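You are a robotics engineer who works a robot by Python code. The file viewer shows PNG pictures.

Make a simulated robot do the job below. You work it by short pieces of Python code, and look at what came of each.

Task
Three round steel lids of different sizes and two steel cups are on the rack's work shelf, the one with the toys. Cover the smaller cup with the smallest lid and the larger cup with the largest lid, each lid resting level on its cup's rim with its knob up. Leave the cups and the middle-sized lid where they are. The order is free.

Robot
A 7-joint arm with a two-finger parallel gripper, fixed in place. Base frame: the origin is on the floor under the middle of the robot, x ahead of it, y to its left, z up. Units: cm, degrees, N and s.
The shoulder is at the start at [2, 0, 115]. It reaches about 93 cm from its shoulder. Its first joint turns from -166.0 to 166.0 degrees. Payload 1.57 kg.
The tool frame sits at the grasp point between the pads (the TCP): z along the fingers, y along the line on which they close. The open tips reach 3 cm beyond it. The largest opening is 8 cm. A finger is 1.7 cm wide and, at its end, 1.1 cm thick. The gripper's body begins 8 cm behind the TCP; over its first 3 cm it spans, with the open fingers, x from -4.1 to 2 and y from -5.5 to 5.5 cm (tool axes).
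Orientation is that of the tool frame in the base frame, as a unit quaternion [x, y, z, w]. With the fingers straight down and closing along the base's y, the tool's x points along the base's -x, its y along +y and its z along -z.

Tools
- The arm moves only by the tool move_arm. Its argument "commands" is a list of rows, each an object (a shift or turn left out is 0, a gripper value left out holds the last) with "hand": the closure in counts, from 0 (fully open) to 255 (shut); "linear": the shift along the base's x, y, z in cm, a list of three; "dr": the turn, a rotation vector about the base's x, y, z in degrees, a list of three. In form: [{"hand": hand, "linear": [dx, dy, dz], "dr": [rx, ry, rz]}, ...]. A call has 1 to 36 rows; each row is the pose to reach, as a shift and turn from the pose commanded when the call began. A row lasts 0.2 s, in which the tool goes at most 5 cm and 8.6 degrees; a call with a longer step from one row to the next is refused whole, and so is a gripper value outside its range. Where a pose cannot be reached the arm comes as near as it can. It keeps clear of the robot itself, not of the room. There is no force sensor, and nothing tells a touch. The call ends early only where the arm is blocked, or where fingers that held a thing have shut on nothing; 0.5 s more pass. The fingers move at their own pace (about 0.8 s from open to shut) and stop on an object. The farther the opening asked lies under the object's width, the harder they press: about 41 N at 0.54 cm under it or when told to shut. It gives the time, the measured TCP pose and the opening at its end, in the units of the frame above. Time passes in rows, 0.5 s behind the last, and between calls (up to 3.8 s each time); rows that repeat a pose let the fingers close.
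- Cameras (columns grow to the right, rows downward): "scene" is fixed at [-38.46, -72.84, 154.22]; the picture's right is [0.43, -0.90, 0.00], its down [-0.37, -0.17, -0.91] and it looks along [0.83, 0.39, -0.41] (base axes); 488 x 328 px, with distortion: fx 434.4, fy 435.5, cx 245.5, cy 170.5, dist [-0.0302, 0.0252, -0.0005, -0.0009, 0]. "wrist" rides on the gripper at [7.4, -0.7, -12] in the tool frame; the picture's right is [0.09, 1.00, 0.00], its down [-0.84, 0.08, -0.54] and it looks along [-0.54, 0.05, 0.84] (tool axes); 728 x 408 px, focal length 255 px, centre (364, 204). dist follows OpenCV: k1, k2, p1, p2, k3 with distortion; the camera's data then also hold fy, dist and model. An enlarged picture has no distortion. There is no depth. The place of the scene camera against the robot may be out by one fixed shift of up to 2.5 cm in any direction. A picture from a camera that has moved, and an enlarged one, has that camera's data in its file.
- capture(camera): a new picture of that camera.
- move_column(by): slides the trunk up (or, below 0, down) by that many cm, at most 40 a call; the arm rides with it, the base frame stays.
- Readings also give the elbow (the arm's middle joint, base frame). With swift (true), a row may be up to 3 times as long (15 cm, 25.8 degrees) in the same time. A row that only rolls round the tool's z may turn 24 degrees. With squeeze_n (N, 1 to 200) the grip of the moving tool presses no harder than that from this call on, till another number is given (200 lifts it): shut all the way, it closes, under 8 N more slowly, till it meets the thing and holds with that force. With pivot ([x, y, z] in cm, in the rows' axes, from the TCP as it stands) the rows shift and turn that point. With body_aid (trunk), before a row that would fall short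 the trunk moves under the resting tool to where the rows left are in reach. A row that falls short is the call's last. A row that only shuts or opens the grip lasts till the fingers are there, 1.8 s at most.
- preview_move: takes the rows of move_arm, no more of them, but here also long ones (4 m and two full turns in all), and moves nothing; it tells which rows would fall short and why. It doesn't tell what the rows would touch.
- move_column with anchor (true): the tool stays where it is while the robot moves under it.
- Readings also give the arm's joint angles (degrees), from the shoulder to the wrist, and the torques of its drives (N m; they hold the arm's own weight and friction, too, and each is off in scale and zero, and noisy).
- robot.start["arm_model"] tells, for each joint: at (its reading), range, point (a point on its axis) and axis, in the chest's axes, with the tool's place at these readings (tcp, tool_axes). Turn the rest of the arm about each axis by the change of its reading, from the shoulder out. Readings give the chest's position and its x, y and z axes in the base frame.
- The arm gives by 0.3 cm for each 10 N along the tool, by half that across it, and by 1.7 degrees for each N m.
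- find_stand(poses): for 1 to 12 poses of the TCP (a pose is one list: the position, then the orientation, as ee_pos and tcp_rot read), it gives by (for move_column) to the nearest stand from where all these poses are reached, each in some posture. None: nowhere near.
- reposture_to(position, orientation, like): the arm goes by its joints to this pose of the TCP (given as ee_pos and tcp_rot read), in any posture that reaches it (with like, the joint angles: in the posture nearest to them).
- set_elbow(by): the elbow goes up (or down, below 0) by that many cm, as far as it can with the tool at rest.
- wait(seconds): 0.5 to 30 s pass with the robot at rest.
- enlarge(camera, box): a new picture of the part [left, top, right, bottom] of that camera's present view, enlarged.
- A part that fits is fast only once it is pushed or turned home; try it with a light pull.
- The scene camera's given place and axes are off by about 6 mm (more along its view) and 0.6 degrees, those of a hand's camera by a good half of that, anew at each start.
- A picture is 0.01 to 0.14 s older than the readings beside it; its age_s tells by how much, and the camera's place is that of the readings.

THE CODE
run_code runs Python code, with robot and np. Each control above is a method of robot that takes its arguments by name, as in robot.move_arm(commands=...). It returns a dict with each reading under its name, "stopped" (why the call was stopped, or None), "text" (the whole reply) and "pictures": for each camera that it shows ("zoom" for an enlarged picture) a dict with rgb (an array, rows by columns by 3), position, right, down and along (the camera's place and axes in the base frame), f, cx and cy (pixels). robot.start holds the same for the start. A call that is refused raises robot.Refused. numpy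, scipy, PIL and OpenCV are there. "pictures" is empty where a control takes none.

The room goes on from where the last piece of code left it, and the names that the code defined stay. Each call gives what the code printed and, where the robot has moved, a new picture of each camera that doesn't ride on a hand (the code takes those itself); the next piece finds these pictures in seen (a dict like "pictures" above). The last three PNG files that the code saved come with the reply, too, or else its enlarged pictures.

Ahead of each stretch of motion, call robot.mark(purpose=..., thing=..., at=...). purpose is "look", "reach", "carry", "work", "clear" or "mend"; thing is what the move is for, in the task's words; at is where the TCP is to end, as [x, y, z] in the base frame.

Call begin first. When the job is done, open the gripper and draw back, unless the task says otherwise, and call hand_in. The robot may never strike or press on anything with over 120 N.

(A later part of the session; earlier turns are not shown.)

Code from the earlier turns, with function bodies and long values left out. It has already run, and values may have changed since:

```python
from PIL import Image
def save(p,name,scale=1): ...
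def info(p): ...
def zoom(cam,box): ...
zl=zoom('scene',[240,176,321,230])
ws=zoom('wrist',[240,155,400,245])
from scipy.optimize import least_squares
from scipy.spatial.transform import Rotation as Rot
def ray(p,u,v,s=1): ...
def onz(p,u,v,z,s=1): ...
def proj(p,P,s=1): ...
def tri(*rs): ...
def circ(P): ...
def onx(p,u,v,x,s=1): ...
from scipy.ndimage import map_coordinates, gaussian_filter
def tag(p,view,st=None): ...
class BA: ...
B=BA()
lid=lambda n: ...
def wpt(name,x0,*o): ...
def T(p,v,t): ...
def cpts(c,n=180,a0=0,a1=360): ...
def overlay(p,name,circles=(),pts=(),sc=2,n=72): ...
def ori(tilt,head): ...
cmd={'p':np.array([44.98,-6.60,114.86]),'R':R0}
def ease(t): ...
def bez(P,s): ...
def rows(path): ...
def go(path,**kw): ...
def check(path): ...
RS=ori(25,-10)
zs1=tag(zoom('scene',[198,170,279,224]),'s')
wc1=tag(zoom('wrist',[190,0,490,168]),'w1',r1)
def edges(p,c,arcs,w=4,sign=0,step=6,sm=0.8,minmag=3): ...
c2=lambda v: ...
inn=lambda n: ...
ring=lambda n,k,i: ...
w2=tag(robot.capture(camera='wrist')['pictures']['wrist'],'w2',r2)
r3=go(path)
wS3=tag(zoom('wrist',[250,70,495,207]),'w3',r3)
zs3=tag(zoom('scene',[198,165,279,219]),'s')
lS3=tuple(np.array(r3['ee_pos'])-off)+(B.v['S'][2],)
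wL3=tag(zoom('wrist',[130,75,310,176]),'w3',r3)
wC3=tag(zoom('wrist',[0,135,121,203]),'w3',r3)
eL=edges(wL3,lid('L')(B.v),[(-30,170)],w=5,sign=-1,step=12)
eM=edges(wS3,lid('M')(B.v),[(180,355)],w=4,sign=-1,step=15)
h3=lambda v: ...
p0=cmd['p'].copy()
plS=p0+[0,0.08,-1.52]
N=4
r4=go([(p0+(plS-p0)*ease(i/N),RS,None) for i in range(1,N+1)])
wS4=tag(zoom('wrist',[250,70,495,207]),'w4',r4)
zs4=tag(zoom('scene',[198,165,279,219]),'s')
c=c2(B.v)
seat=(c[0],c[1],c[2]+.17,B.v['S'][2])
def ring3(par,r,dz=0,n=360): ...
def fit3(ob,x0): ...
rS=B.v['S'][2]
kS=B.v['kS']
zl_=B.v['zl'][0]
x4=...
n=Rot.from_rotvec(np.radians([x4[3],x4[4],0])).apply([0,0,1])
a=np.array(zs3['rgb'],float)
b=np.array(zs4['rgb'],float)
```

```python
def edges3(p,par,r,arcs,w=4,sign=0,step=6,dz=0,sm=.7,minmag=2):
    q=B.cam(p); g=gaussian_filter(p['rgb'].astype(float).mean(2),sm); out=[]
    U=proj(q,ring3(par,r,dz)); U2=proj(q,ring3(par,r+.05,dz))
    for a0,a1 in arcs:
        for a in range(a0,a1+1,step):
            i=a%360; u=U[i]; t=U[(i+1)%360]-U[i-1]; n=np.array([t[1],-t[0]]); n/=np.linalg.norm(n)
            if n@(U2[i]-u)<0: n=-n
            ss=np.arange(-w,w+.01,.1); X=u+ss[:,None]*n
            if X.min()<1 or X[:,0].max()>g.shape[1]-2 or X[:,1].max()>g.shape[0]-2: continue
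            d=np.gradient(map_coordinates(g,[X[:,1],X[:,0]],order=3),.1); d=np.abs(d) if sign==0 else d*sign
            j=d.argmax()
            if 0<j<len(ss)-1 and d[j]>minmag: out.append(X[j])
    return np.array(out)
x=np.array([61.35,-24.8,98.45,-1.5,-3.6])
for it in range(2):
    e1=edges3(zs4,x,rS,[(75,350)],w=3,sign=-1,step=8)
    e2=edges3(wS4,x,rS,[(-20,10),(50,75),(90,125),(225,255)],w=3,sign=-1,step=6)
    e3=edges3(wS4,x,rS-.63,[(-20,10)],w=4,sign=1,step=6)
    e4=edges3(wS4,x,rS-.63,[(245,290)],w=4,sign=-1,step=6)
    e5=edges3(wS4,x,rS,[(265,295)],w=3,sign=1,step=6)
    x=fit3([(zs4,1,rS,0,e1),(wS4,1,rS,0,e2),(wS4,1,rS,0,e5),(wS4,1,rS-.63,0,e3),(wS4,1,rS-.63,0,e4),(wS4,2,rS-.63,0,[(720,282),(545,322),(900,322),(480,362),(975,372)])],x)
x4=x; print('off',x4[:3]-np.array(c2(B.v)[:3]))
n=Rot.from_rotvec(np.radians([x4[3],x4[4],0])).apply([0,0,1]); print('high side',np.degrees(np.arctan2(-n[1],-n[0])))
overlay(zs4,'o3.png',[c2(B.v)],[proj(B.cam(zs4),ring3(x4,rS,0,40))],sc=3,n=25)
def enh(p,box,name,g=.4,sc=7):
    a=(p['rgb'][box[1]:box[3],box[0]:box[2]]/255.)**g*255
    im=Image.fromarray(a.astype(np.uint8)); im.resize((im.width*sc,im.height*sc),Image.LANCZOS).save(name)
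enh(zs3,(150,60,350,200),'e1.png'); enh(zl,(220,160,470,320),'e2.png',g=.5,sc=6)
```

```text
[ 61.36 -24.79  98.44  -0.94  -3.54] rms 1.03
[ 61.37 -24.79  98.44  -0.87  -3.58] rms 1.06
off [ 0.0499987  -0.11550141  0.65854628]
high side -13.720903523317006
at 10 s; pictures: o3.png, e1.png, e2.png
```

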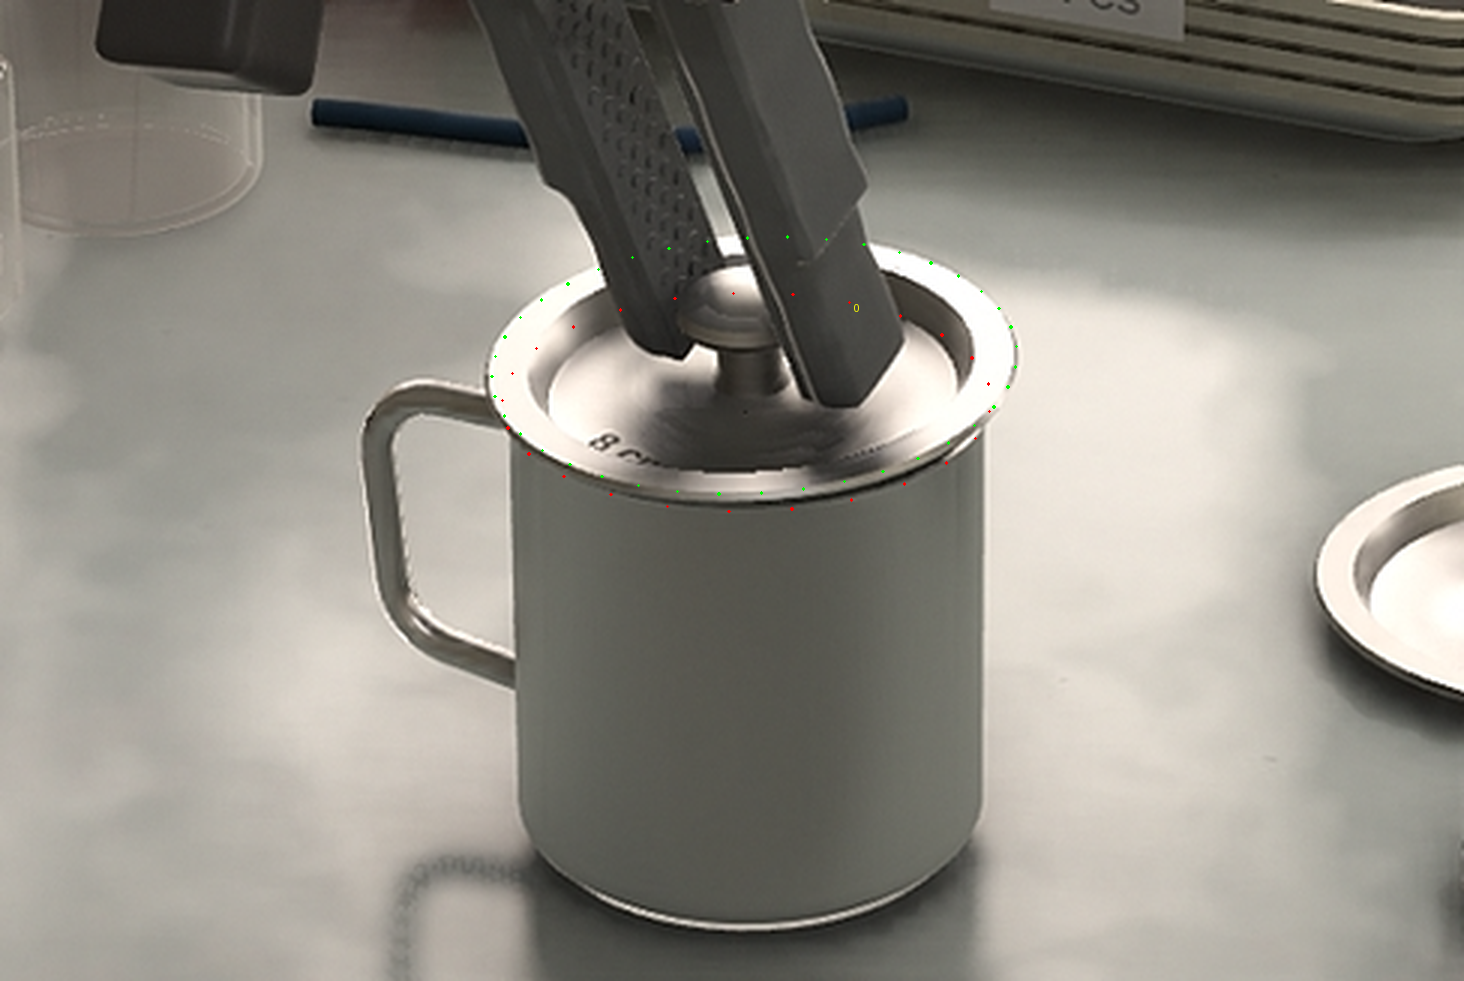

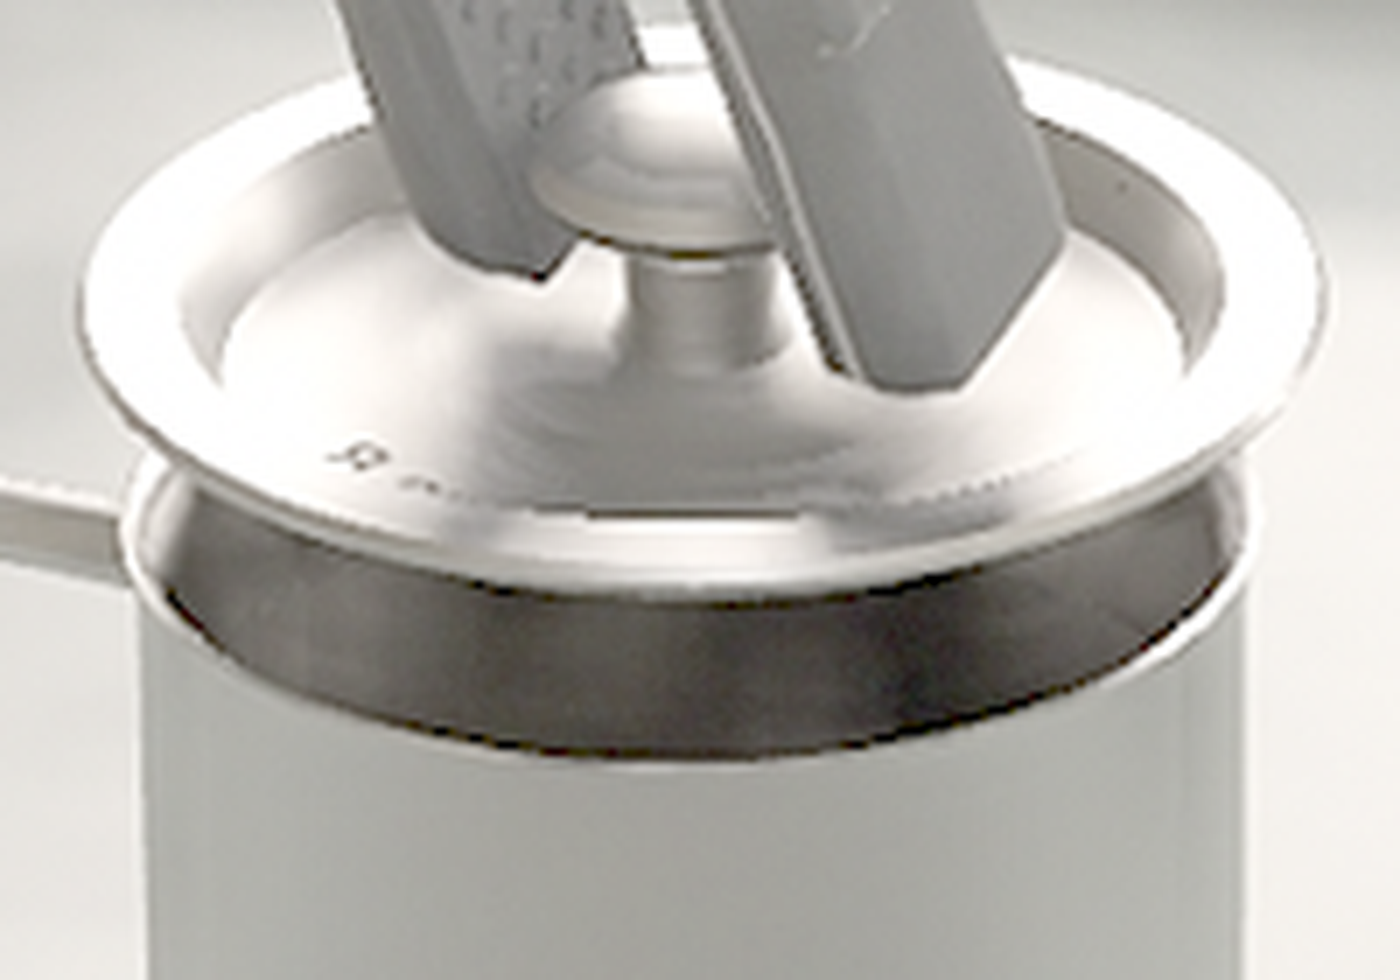

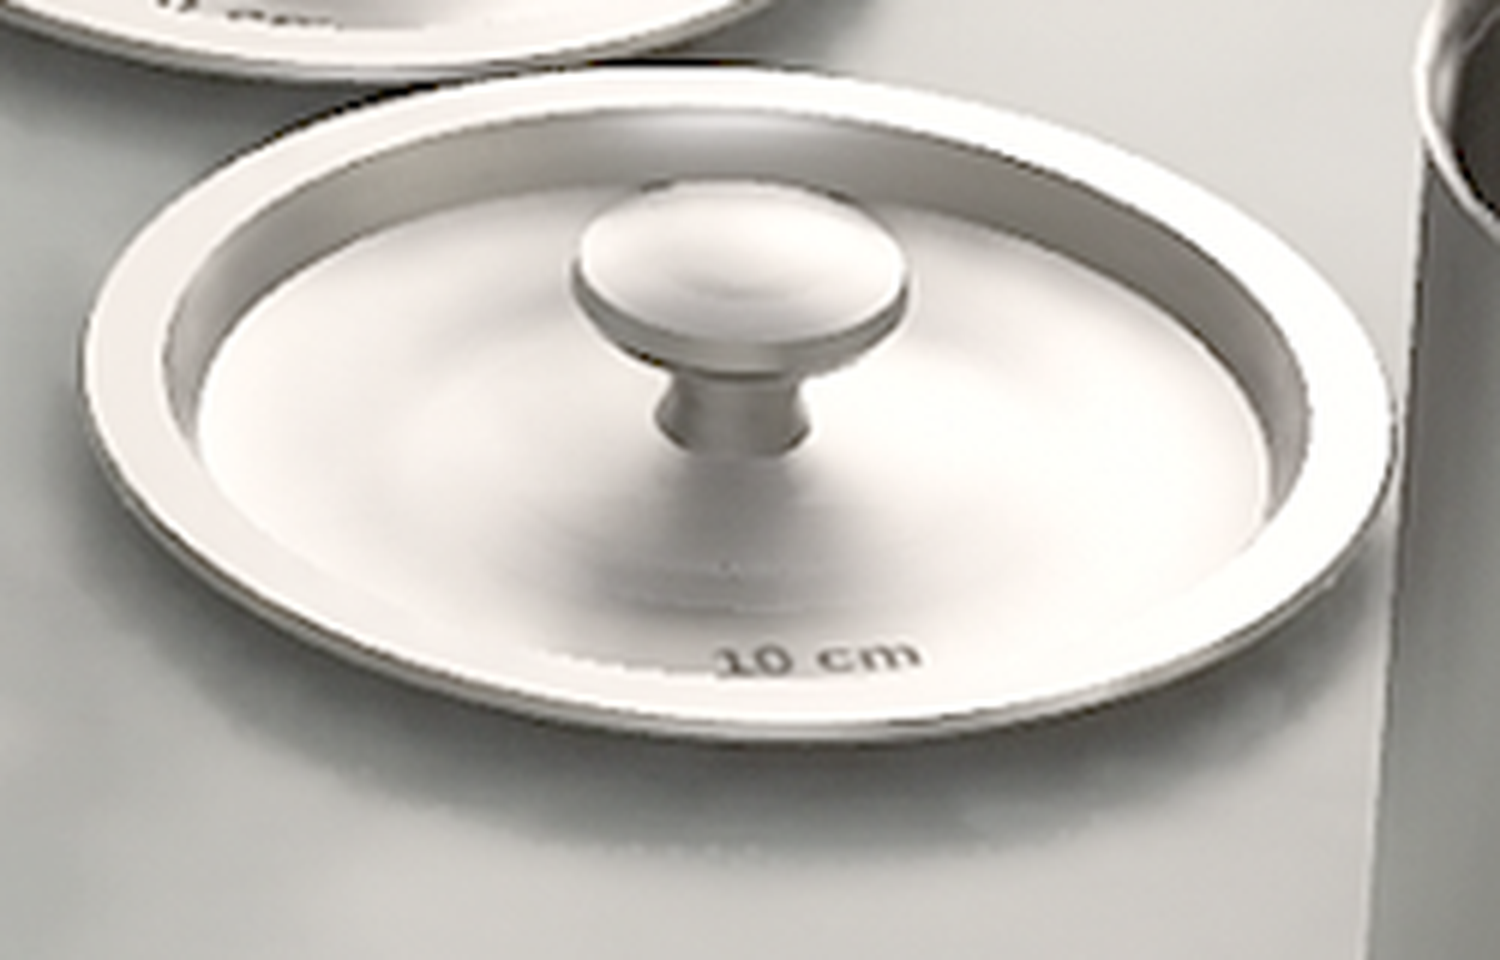

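```python
wc4=tag(zoom('wrist',[215,25,530,202]),'w4',r4)
wL4=tag(zoom('wrist',[125,85,325,197]),'w4',r4)
B.circle('Lw4',wL4,edges(wL4,lid('L')(B.v),[(-30,140)],w=6,sign=-1,step=12),1,lid('L'),1)
B.circle('Mw4',wS4,edges(wS4,lid('M')(B.v),[(180,355)],w=5,sign=-1,step=15),1,lid('M'),1)
B.solve(False); print(B.v['pose_w4'].round(2))
def hedge(p,u0,v0,u1,v1,sc,w=5,n=12):
    g=gaussian_filter(p['rgb'].astype(float).mean(2),(1.5,.8)); out=[]
    for t in np.linspace(0,1,n):
        u=((u0+(u1-u0)*t)+.5)/sc-.5; v=((v0+(v1-v0)*t)+.5)/sc-.5; ss=np.arange(-w,w,.1)
        d=np.abs(np.gradient(map_coordinates(g,[np.full(len(ss),v),u+ss],order=3))); out.append((u+ss[d.argmax()],v))
    return np.array(out)
def az(p,pts):
    q=B.cam(p); a=np.array([np.degrees(np.arctan2(*ray(q,u,v)[1][1::-1])) for u,v in pts]); return a
res={}
for nm,p,sc,l,r in [('w',wS4,2,(458,10,404,290),(1016,10,1032,125)),('s',zs4,3,(511,470,518,790),(985,470,983,790))]:
    al=az(p,hedge(p,*l,sc,w=3)); ar=az(p,hedge(p,*r,sc,w=3)); print(al.round(2),ar.round(2))
    m=(np.median(al)+np.median(ar))/2; h=abs(np.median(al)-np.median(ar))/2; o=B.cam(p)['position'][:2]
    res[nm]=(o,m,h)
P,_=tri(*[(np.r_[o,0],np.array([np.cos(np.radians(m)),np.sin(np.radians(m)),0])) for o,m,h in res.values()])
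print('cup axis',P,[np.linalg.norm(P[:2]-o)*np.sin(np.radians(h)) for o,m,h in res.values()],'c2',B.v['c2'])
rS=B.v['S'][2]
x4=fit3([(zs4,1,rS,0,e1),(wS4,1,rS,0,e2),(wS4,1,rS,0,e5),(wS4,1,rS-.63,0,e3),(wS4,1,rS-.63,0,e4),(wS4,2,rS-.63,0,[(720,282),(545,322),(900,322),(480,362),(975,372)])],x4)
overlay(wc4,'o1.png',[(*B.v['c2'],90.4,3.8),c2(B.v)],[proj(B.cam(wc4),ring3(x4,rS,0,40))])
overlay(wS4,'o2.png',[],[e2,e3,e4,e5]);overlay(zs4,'o3.png',[(*B.v['c2'],90.4,3.8)],[e1],sc=3,n=25)
```

```text
[ 0.05  0.03 -0.    0.02  0.01  0.07]
[-22.9  -22.89 -22.89 -22.88 -22.88 -22.83 -22.82 -22.82 -22.8  -22.8  -22.77 -22.78] [12.7  12.74 12.79 12.79 12.79 12.78 12.79 12.8  12.76 12.78 12.79 12.76]
[27.83 27.83 27.83 27.82 27.83 27.83 27.83 27.83 27.83 27.83 27.83 27.83] [23.95 23.95 23.95 23.95 23.95 23.95 23.95 23.95 23.95 23.95 23.95 23.95]
cup axis [ 61.15 -24.74   0.  ] [np.float64(3.7037835065460554), np.float64(3.738941023526682)] c2 [ 61.30315432 -24.68456567]
[ 61.43 -24.75  98.41  -0.8   -3.7 ] rms 1.11
at 10 s; pictures: o1.png, o2.png, o3.png
```

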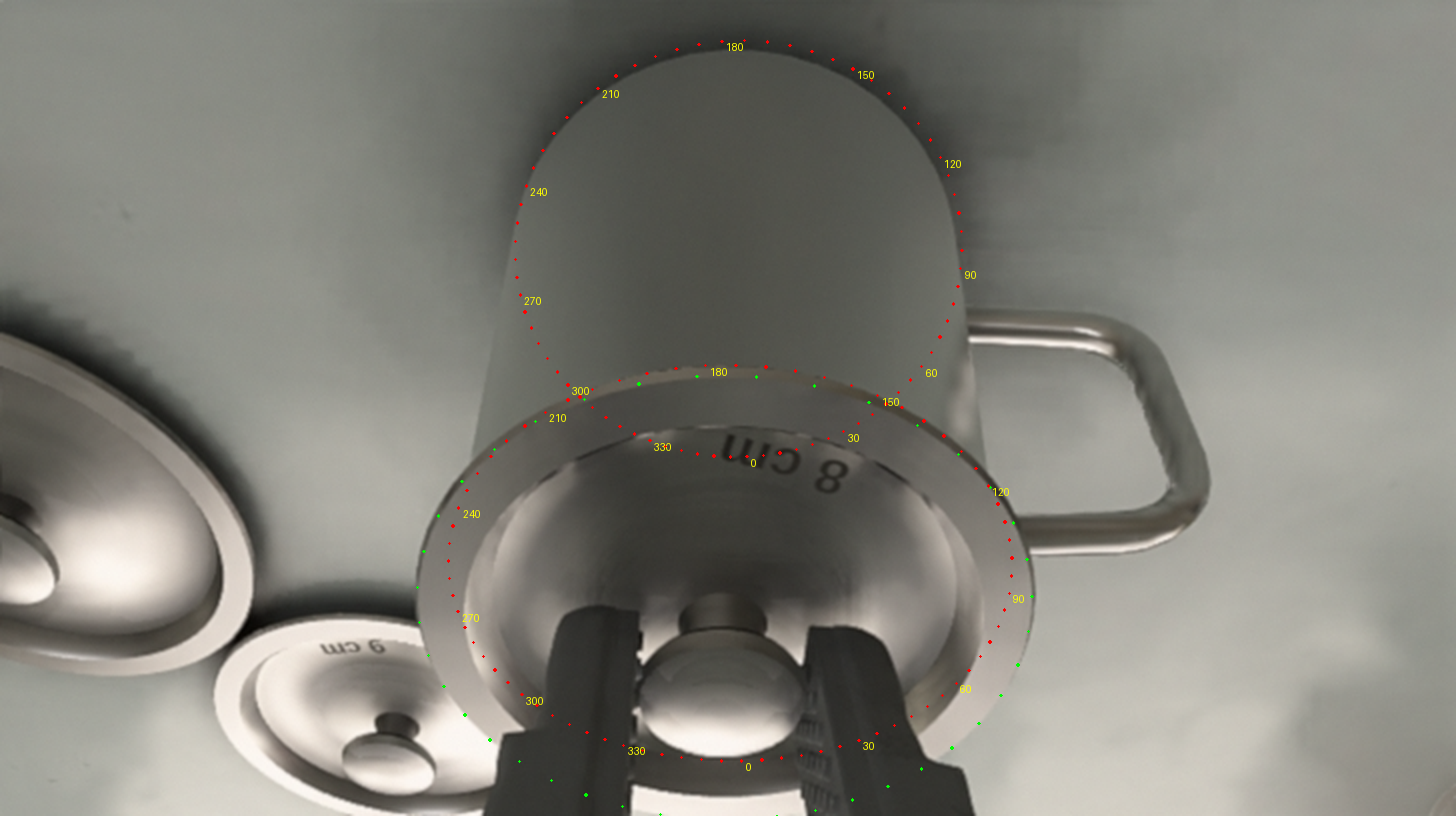

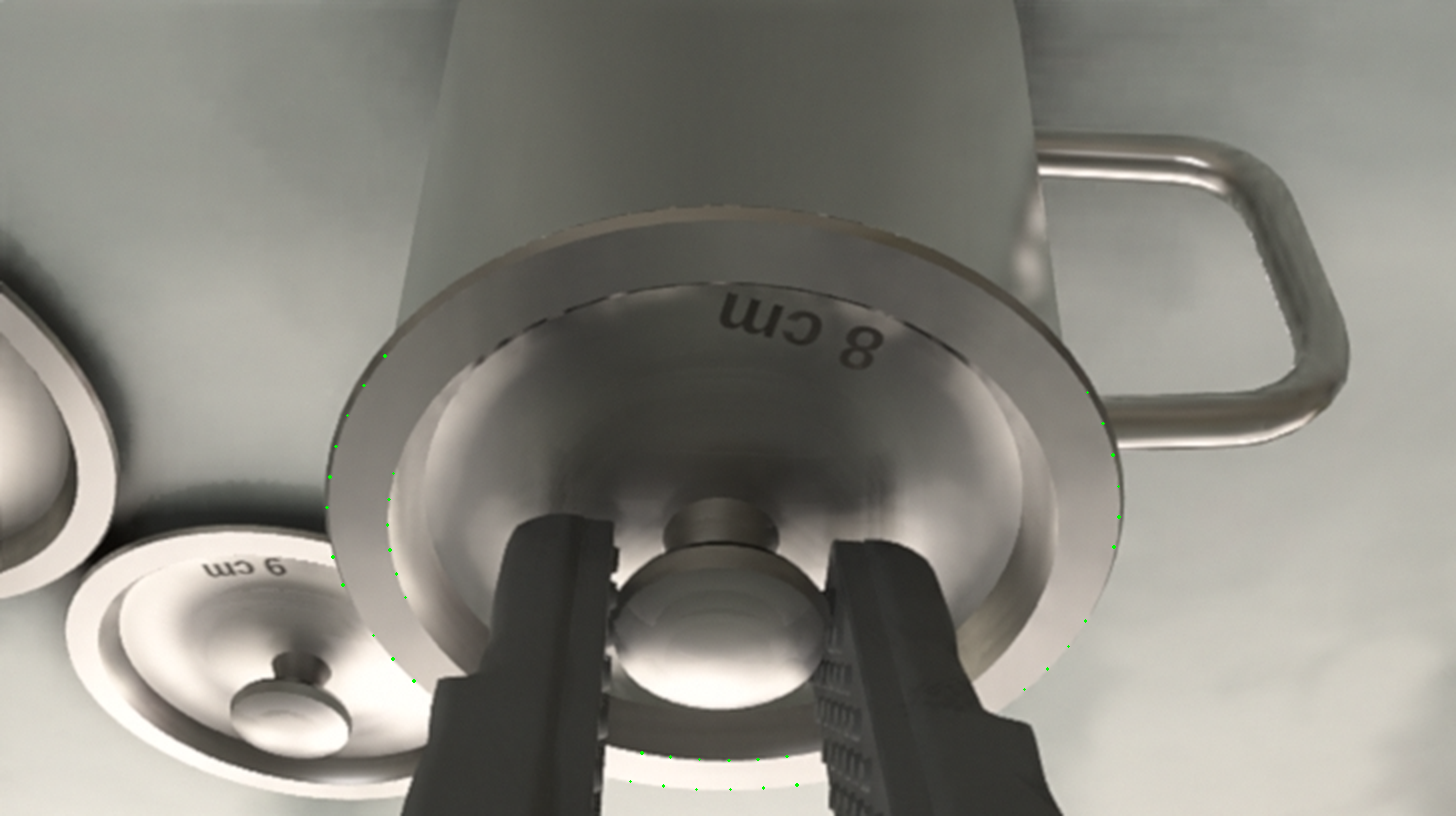

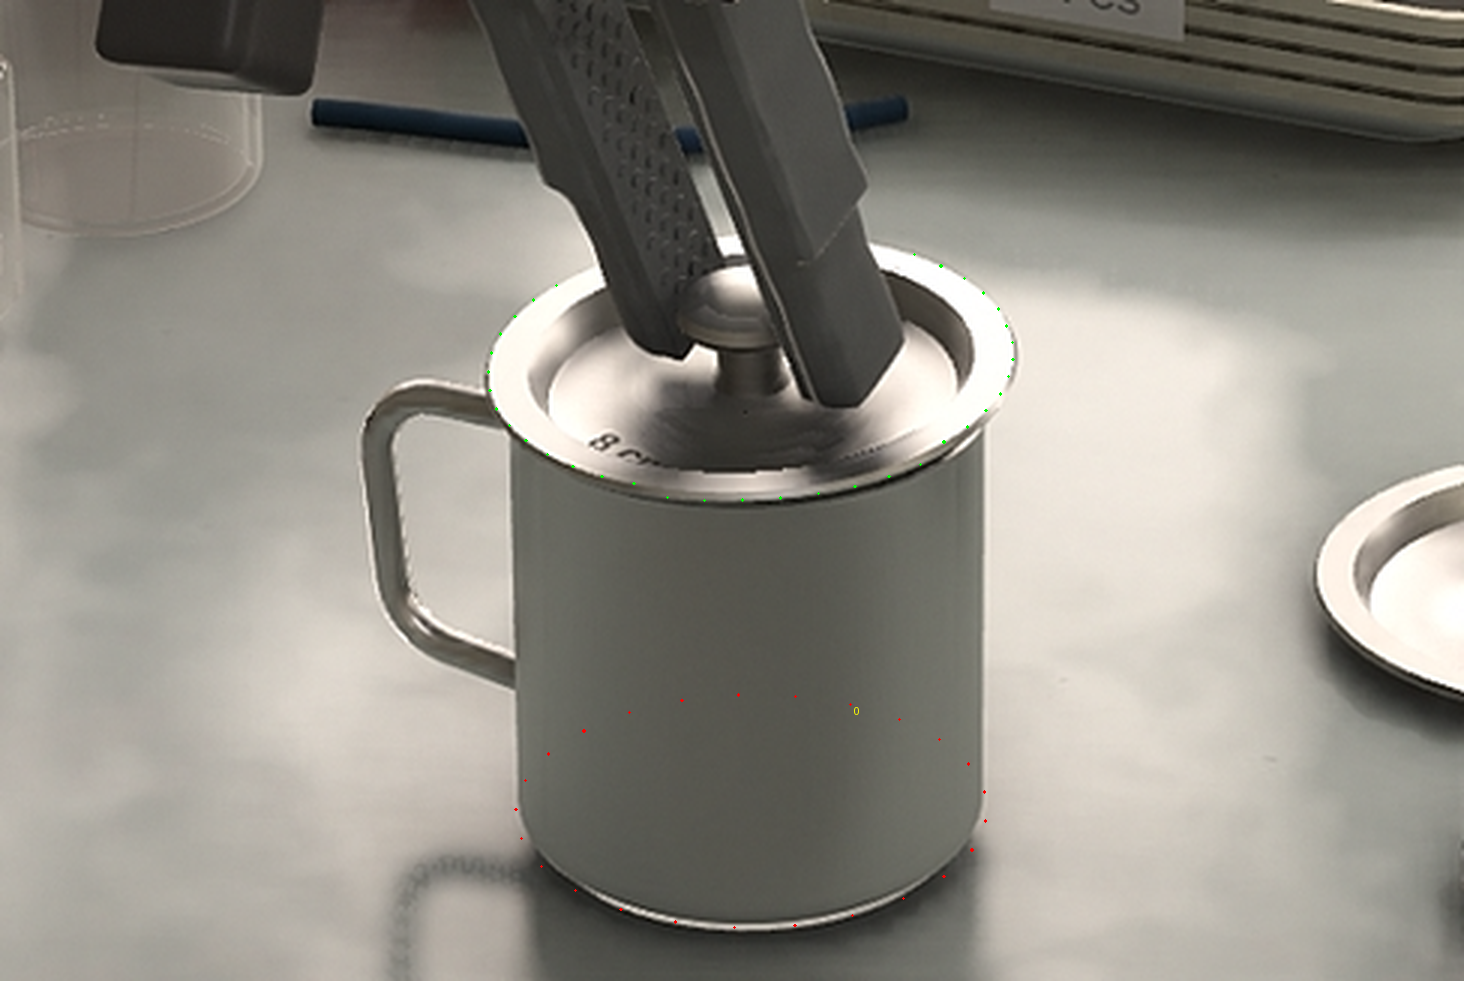

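```python
a=az(wS4,np.r_[e2,e5]); la=(a.min()+a.max())/2; print('lid az',la,'cup az',res['w'][1],'lateral',np.radians(la-res['w'][1])*12.2)
dy=float(np.clip(-np.radians(la-res['w'][1])*12.2*.5,-.05,.05))+0.02
p0=cmd['p'].copy(); plS=p0+[-.29,dy,0]
robot.mark(purpose='mend',thing='smallest lid onto the smaller cup',at=[float(x) for x in plS])
r5=go([(p0+[-.03,0,.3],RS,None),(plS+[0,0,.35],RS,None),(plS+[0,0,.15],RS,None),(plS,RS,None)])
B.var('pose_w5',[0]*6,[.06]*3+[.1]*3)
wS5=tag(zoom('wrist',[250,70,495,207]),'w5',r5)
zs5=tag(zoom('scene',[198,165,279,219]),'s')
c=c2(B.v); seat=(c[0],c[1],c[2]+.17,B.v['S'][2])
overlay(wS5,'o2.png',[seat]); overlay(zs5,'o3.png',[seat],sc=3,n=25)
```

```text
lid az -4.979512360506406 cup az -5.021449703673297 lateral 0.008929725557172174
time: 11.4
ee_pos: [60.44, -24.53, 101.19]
tcp_rot: [0.084, 0.972, -0.019, 0.218]
opening: 2.19
joint angles: [28.9, 39.9, 5.6, 89.7, 6.7, 26.2, -20.8]
joint torques: [0.39, -12.3, 0.5, -2.31, -0.14, 0.66, 0.0]
elbow: [24.75, -12.12, 140.26]
joints allow a turn about the tool's z of: [230.0, -200.0]
trunk travel left (down, up): [-33.0, 15.0]
chest position: [-0.0, 0.02, 114.97]
chest axes: [[1.0, 0.0, 0.0004], [0.0, 1.0, -0.0002], [-0.0004, 0.0002, 1.0]]
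stopped None
cmd [ 60.4  -24.49 100.73] err [ 0.04 -0.04  0.46] [-0.07 -0.28  0.12]
at 11 s; pictures: scene, o2.png, o3.png
```

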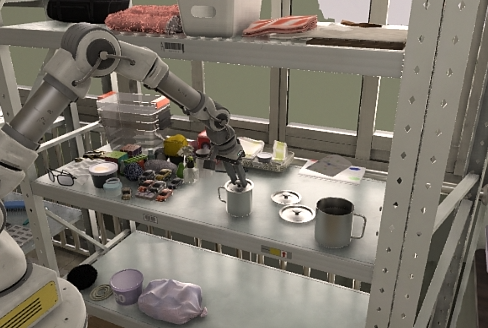

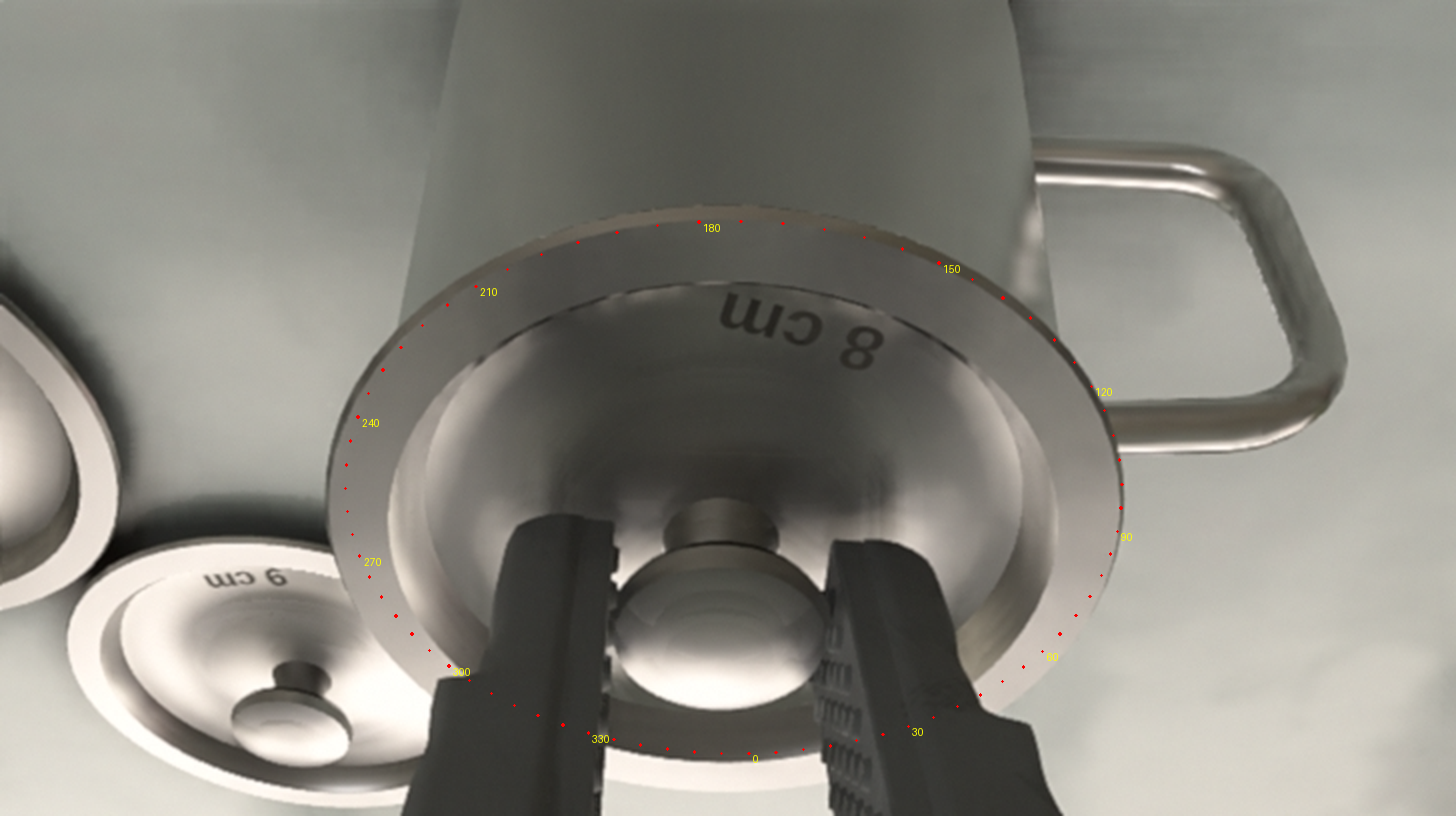

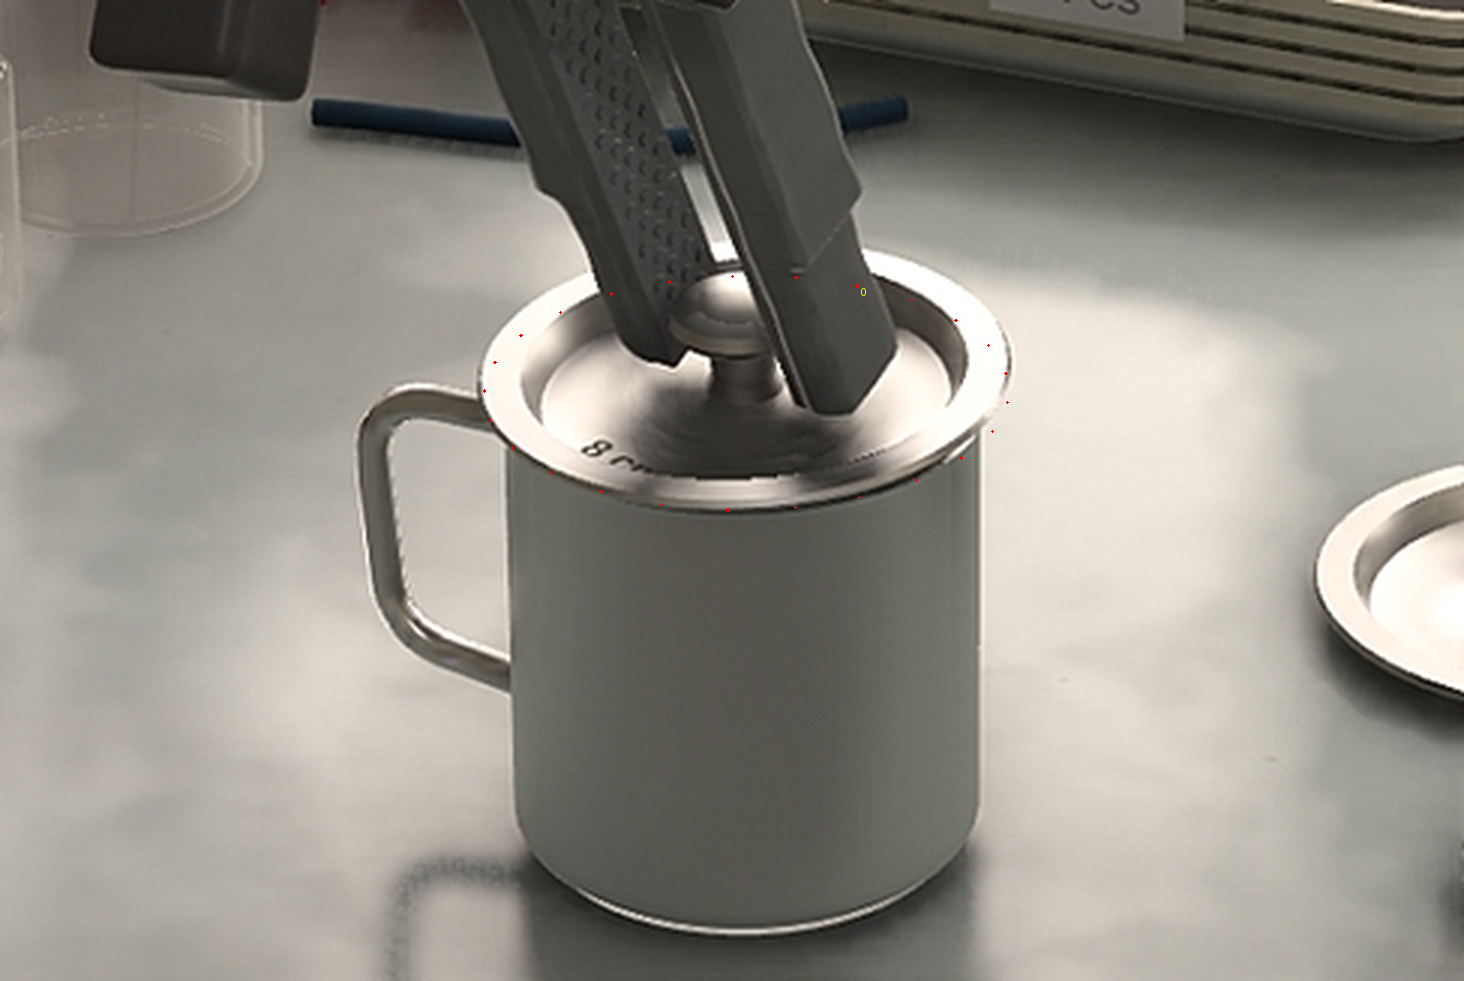

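```python
def rz(p,pts,sc,ctr,zs):
    q=B.cam(p)
    for z in zs: print('  z',z,[round(float(np.linalg.norm(onz(q,u,v,z,sc)[:2]-ctr)),2) for u,v in pts])
print('w1 rim outer, highlight, line2, line1, dark'); rz(wc1,[(690,305),(690,298),(690,270),(690,254),(690,242)],2,B.v['c2'],[97.8,97.5,97.2,97.0,96.8])
print('w2'); rz(w2,[(620,211),(620,203),(620,184),(620,168),(620,158)],2,B.v['c2'],[97.8,97.5,97.2,97.0,96.8])
print('scene rim, line'); rz(zs1,[(747,201),(747,238)],3,B.v['c2'],[97.8,97.5,97.3,97.2,97.0])
print('scene side'); rz(zs1,[(502,310),(521,325),(973,325),(992,310)],3,B.v['c2'],[97.8,97.3])
print('w0 rim,line,bottom'); rz(ws,[(570,720),(570,689),(640,459)],2,B.v['c'][:2],[97.8,97.3,97.0,90.6,90.3])
enh(wc1,(230,90,480,170),'e1.png',g=.5,sc=6); enh(zs1,(160,55,340,150),'e2.png',g=.55,sc=8); enh(w2,(130,0,560,120),'e3.png',g=.5,sc=3)
```

```text
w1 rim outer, highlight, line2, line1, dark
  z 97.8 [3.83, 3.79, 3.61, 3.51, 3.44]
  z 97.5 [4.0, 3.95, 3.77, 3.66, 3.59]
  z 97.2 [4.16, 4.11, 3.92, 3.82, 3.74]
  z 97.0 [4.27, 4.22, 4.03, 3.92, 3.84]
  z 96.8 [4.38, 4.33, 4.13, 4.02, 3.94]
w2
  z 97.8 [3.85, 3.77, 3.6, 3.46, 3.38]
  z 97.5 [4.08, 3.99, 3.81, 3.66, 3.57]
  z 97.2 [4.3, 4.21, 4.01, 3.85, 3.75]
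  z 97.0 [4.46, 4.36, 4.15, 3.98, 3.88]
  z 96.8 [4.61, 4.51, 4.29, 4.11, 4.01]
scene rim, line
  z 97.8 [3.87, 2.5]
  z 97.5 [4.49, 3.12]
  z 97.3 [4.9, 3.53]
  z 97.2 [5.11, 3.73]
  z 97.0 [5.53, 4.14]
scene side
  z 97.8 [3.86, 3.59, 3.61, 3.86]
  z 97.3 [4.02, 3.61, 3.58, 3.97]
w0 rim,line,bottom
  z 97.8 [3.83, 3.19, 2.28]
  z 97.3 [4.25, 3.59, 2.0]
  z 97.0 [4.5, 3.83, 1.85]
  z 90.6 [10.06, 9.24, 3.48]
  z 90.3 [10.32, 9.5, 3.68]
at 11 s; pictures: e1.png, e2.png, e3.png
```

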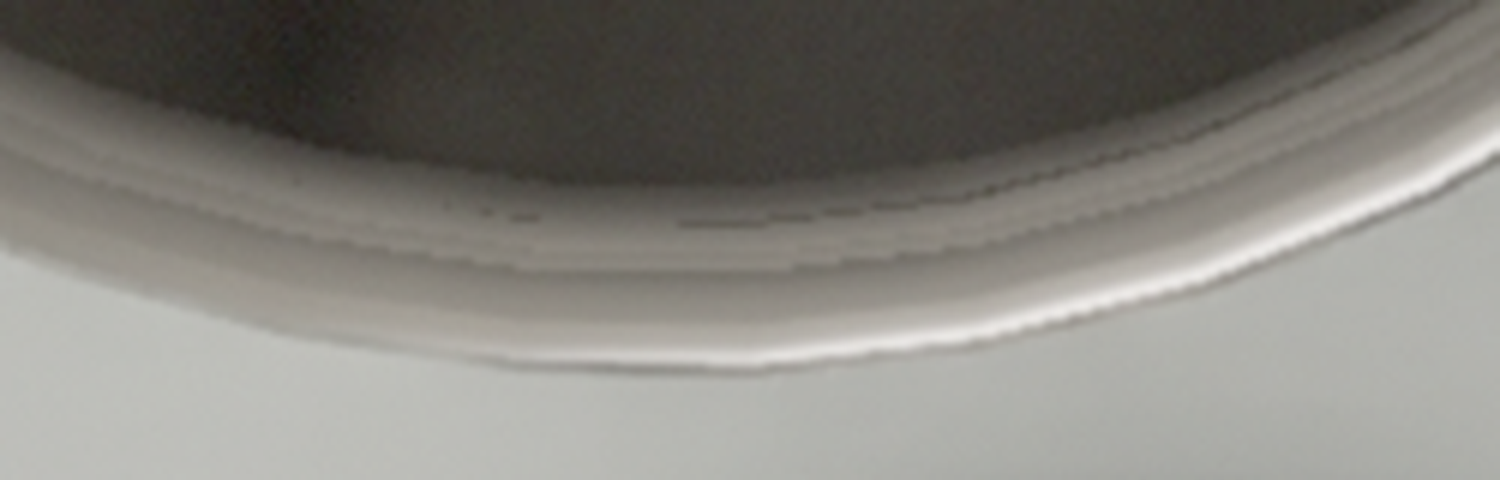

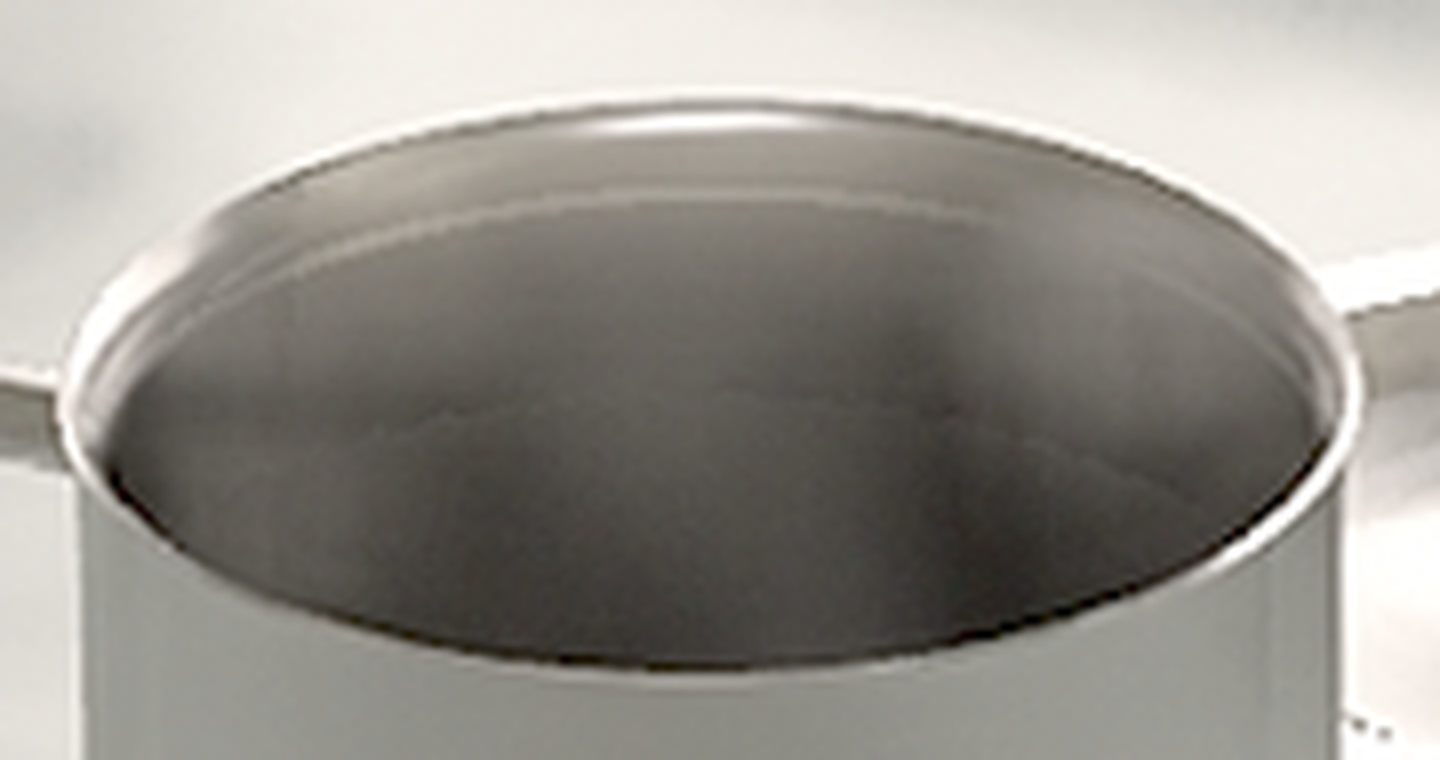

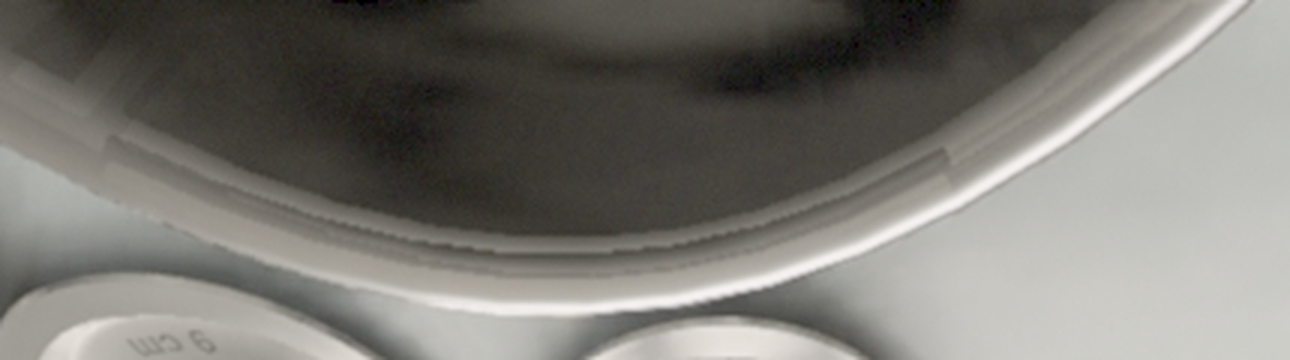

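```python
def cupaz(p,sc,l,r):
    al=np.median(az(p,hedge(p,*l,sc,w=3))); ar=np.median(az(p,hedge(p,*r,sc,w=3))); return (al+ar)/2,abs(al-ar)/2
def prof(p,v,u0,u1): return p['rgb'][v-1:v+2,u0:u1].mean((0,2)).round().astype(int)
print('scene lid L',prof(zs5,129,154,167),154); print('scene lid R',prof(zs5,121,331,344),331)
print('scene cup L',prof(zs5,165,162,175),162); print('scene cup R',prof(zs5,165,321,334),321)
print('wrist lid L',prof(wS5,248,157,170),157); print('wrist lid R',prof(wS5,248,555,568),555)
for nm,p,l,r in [('3',wS3,(462,10,418,250),(1019,10,1028,75)),('4',wS4,(458,10,404,290),(1016,10,1032,125)),('5',wS5,(458,10,404,290),(1011,10,1028,130))]:
    m,h=cupaz(p,2,l,r); a=az(p,[(162.6,248),(561.8,248)]); lm,lh=a.mean(),abs(a[0]-a[1])/2
    dc=3.739/np.sin(np.radians(h)); dl=4.17/np.sin(np.radians(lh))
    print(nm,'cup',round(m,2),round(dc,2),'lid',round(lm,2),round(dl,2),'radial',round(dl-dc,2),'lat',round(np.radians(lm-m)*dc,3))
print(az(zs5,[(159,129),(337.3,121)]),cupaz(zs5,3,(506,480,514,790),(981,480,979,790)),np.linalg.norm(B.cam(zs5)['position'][:2]-[61.2,-24.7]))
wA=tag(zoom('wrist',[260,90,381,158]),'w5',r5); wB=tag(zoom('wrist',[360,90,481,158]),'w5',r5); save(wA,'a.png',2); save(wB,'b.png',2)
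enh(zs5,(150,70,350,200),'e1.png',g=.7)
```

```text
scene lid L [185 190 182 186 181  87 144 255 250 246 247 247 247] 154
scene lid R [253 253 253 255 214 102 231 244 232 233 233 234 233] 331
scene cup L [190 191 193 192 190 208 168  94 106 103 101 100 100] 162
scene cup R [107 111 116 120 108 157 236 228 222 224 224 224 224] 321
wrist lid L [133 135 135 139 137 117  99 106 122 126 126 126 127] 157
wrist lid R [152 153 154 153 139  99 105 154 173 172 172 172 172] 555
3 cup -4.67 12.19 lid -4.8 12.42 radial 0.23 lat -0.028
4 cup -5.02 12.23 lid -4.87 12.49 radial 0.26 lat 0.031
5 cup -5.15 12.34 lid -4.95 12.49 radial 0.14 lat 0.043
[28.06892491 23.71098191] (np.float64(25.92145053144588), np.float64(1.9428551763023059)) 110.53758170879186
at 11 s; pictures: a.png, b.png, e1.png
```

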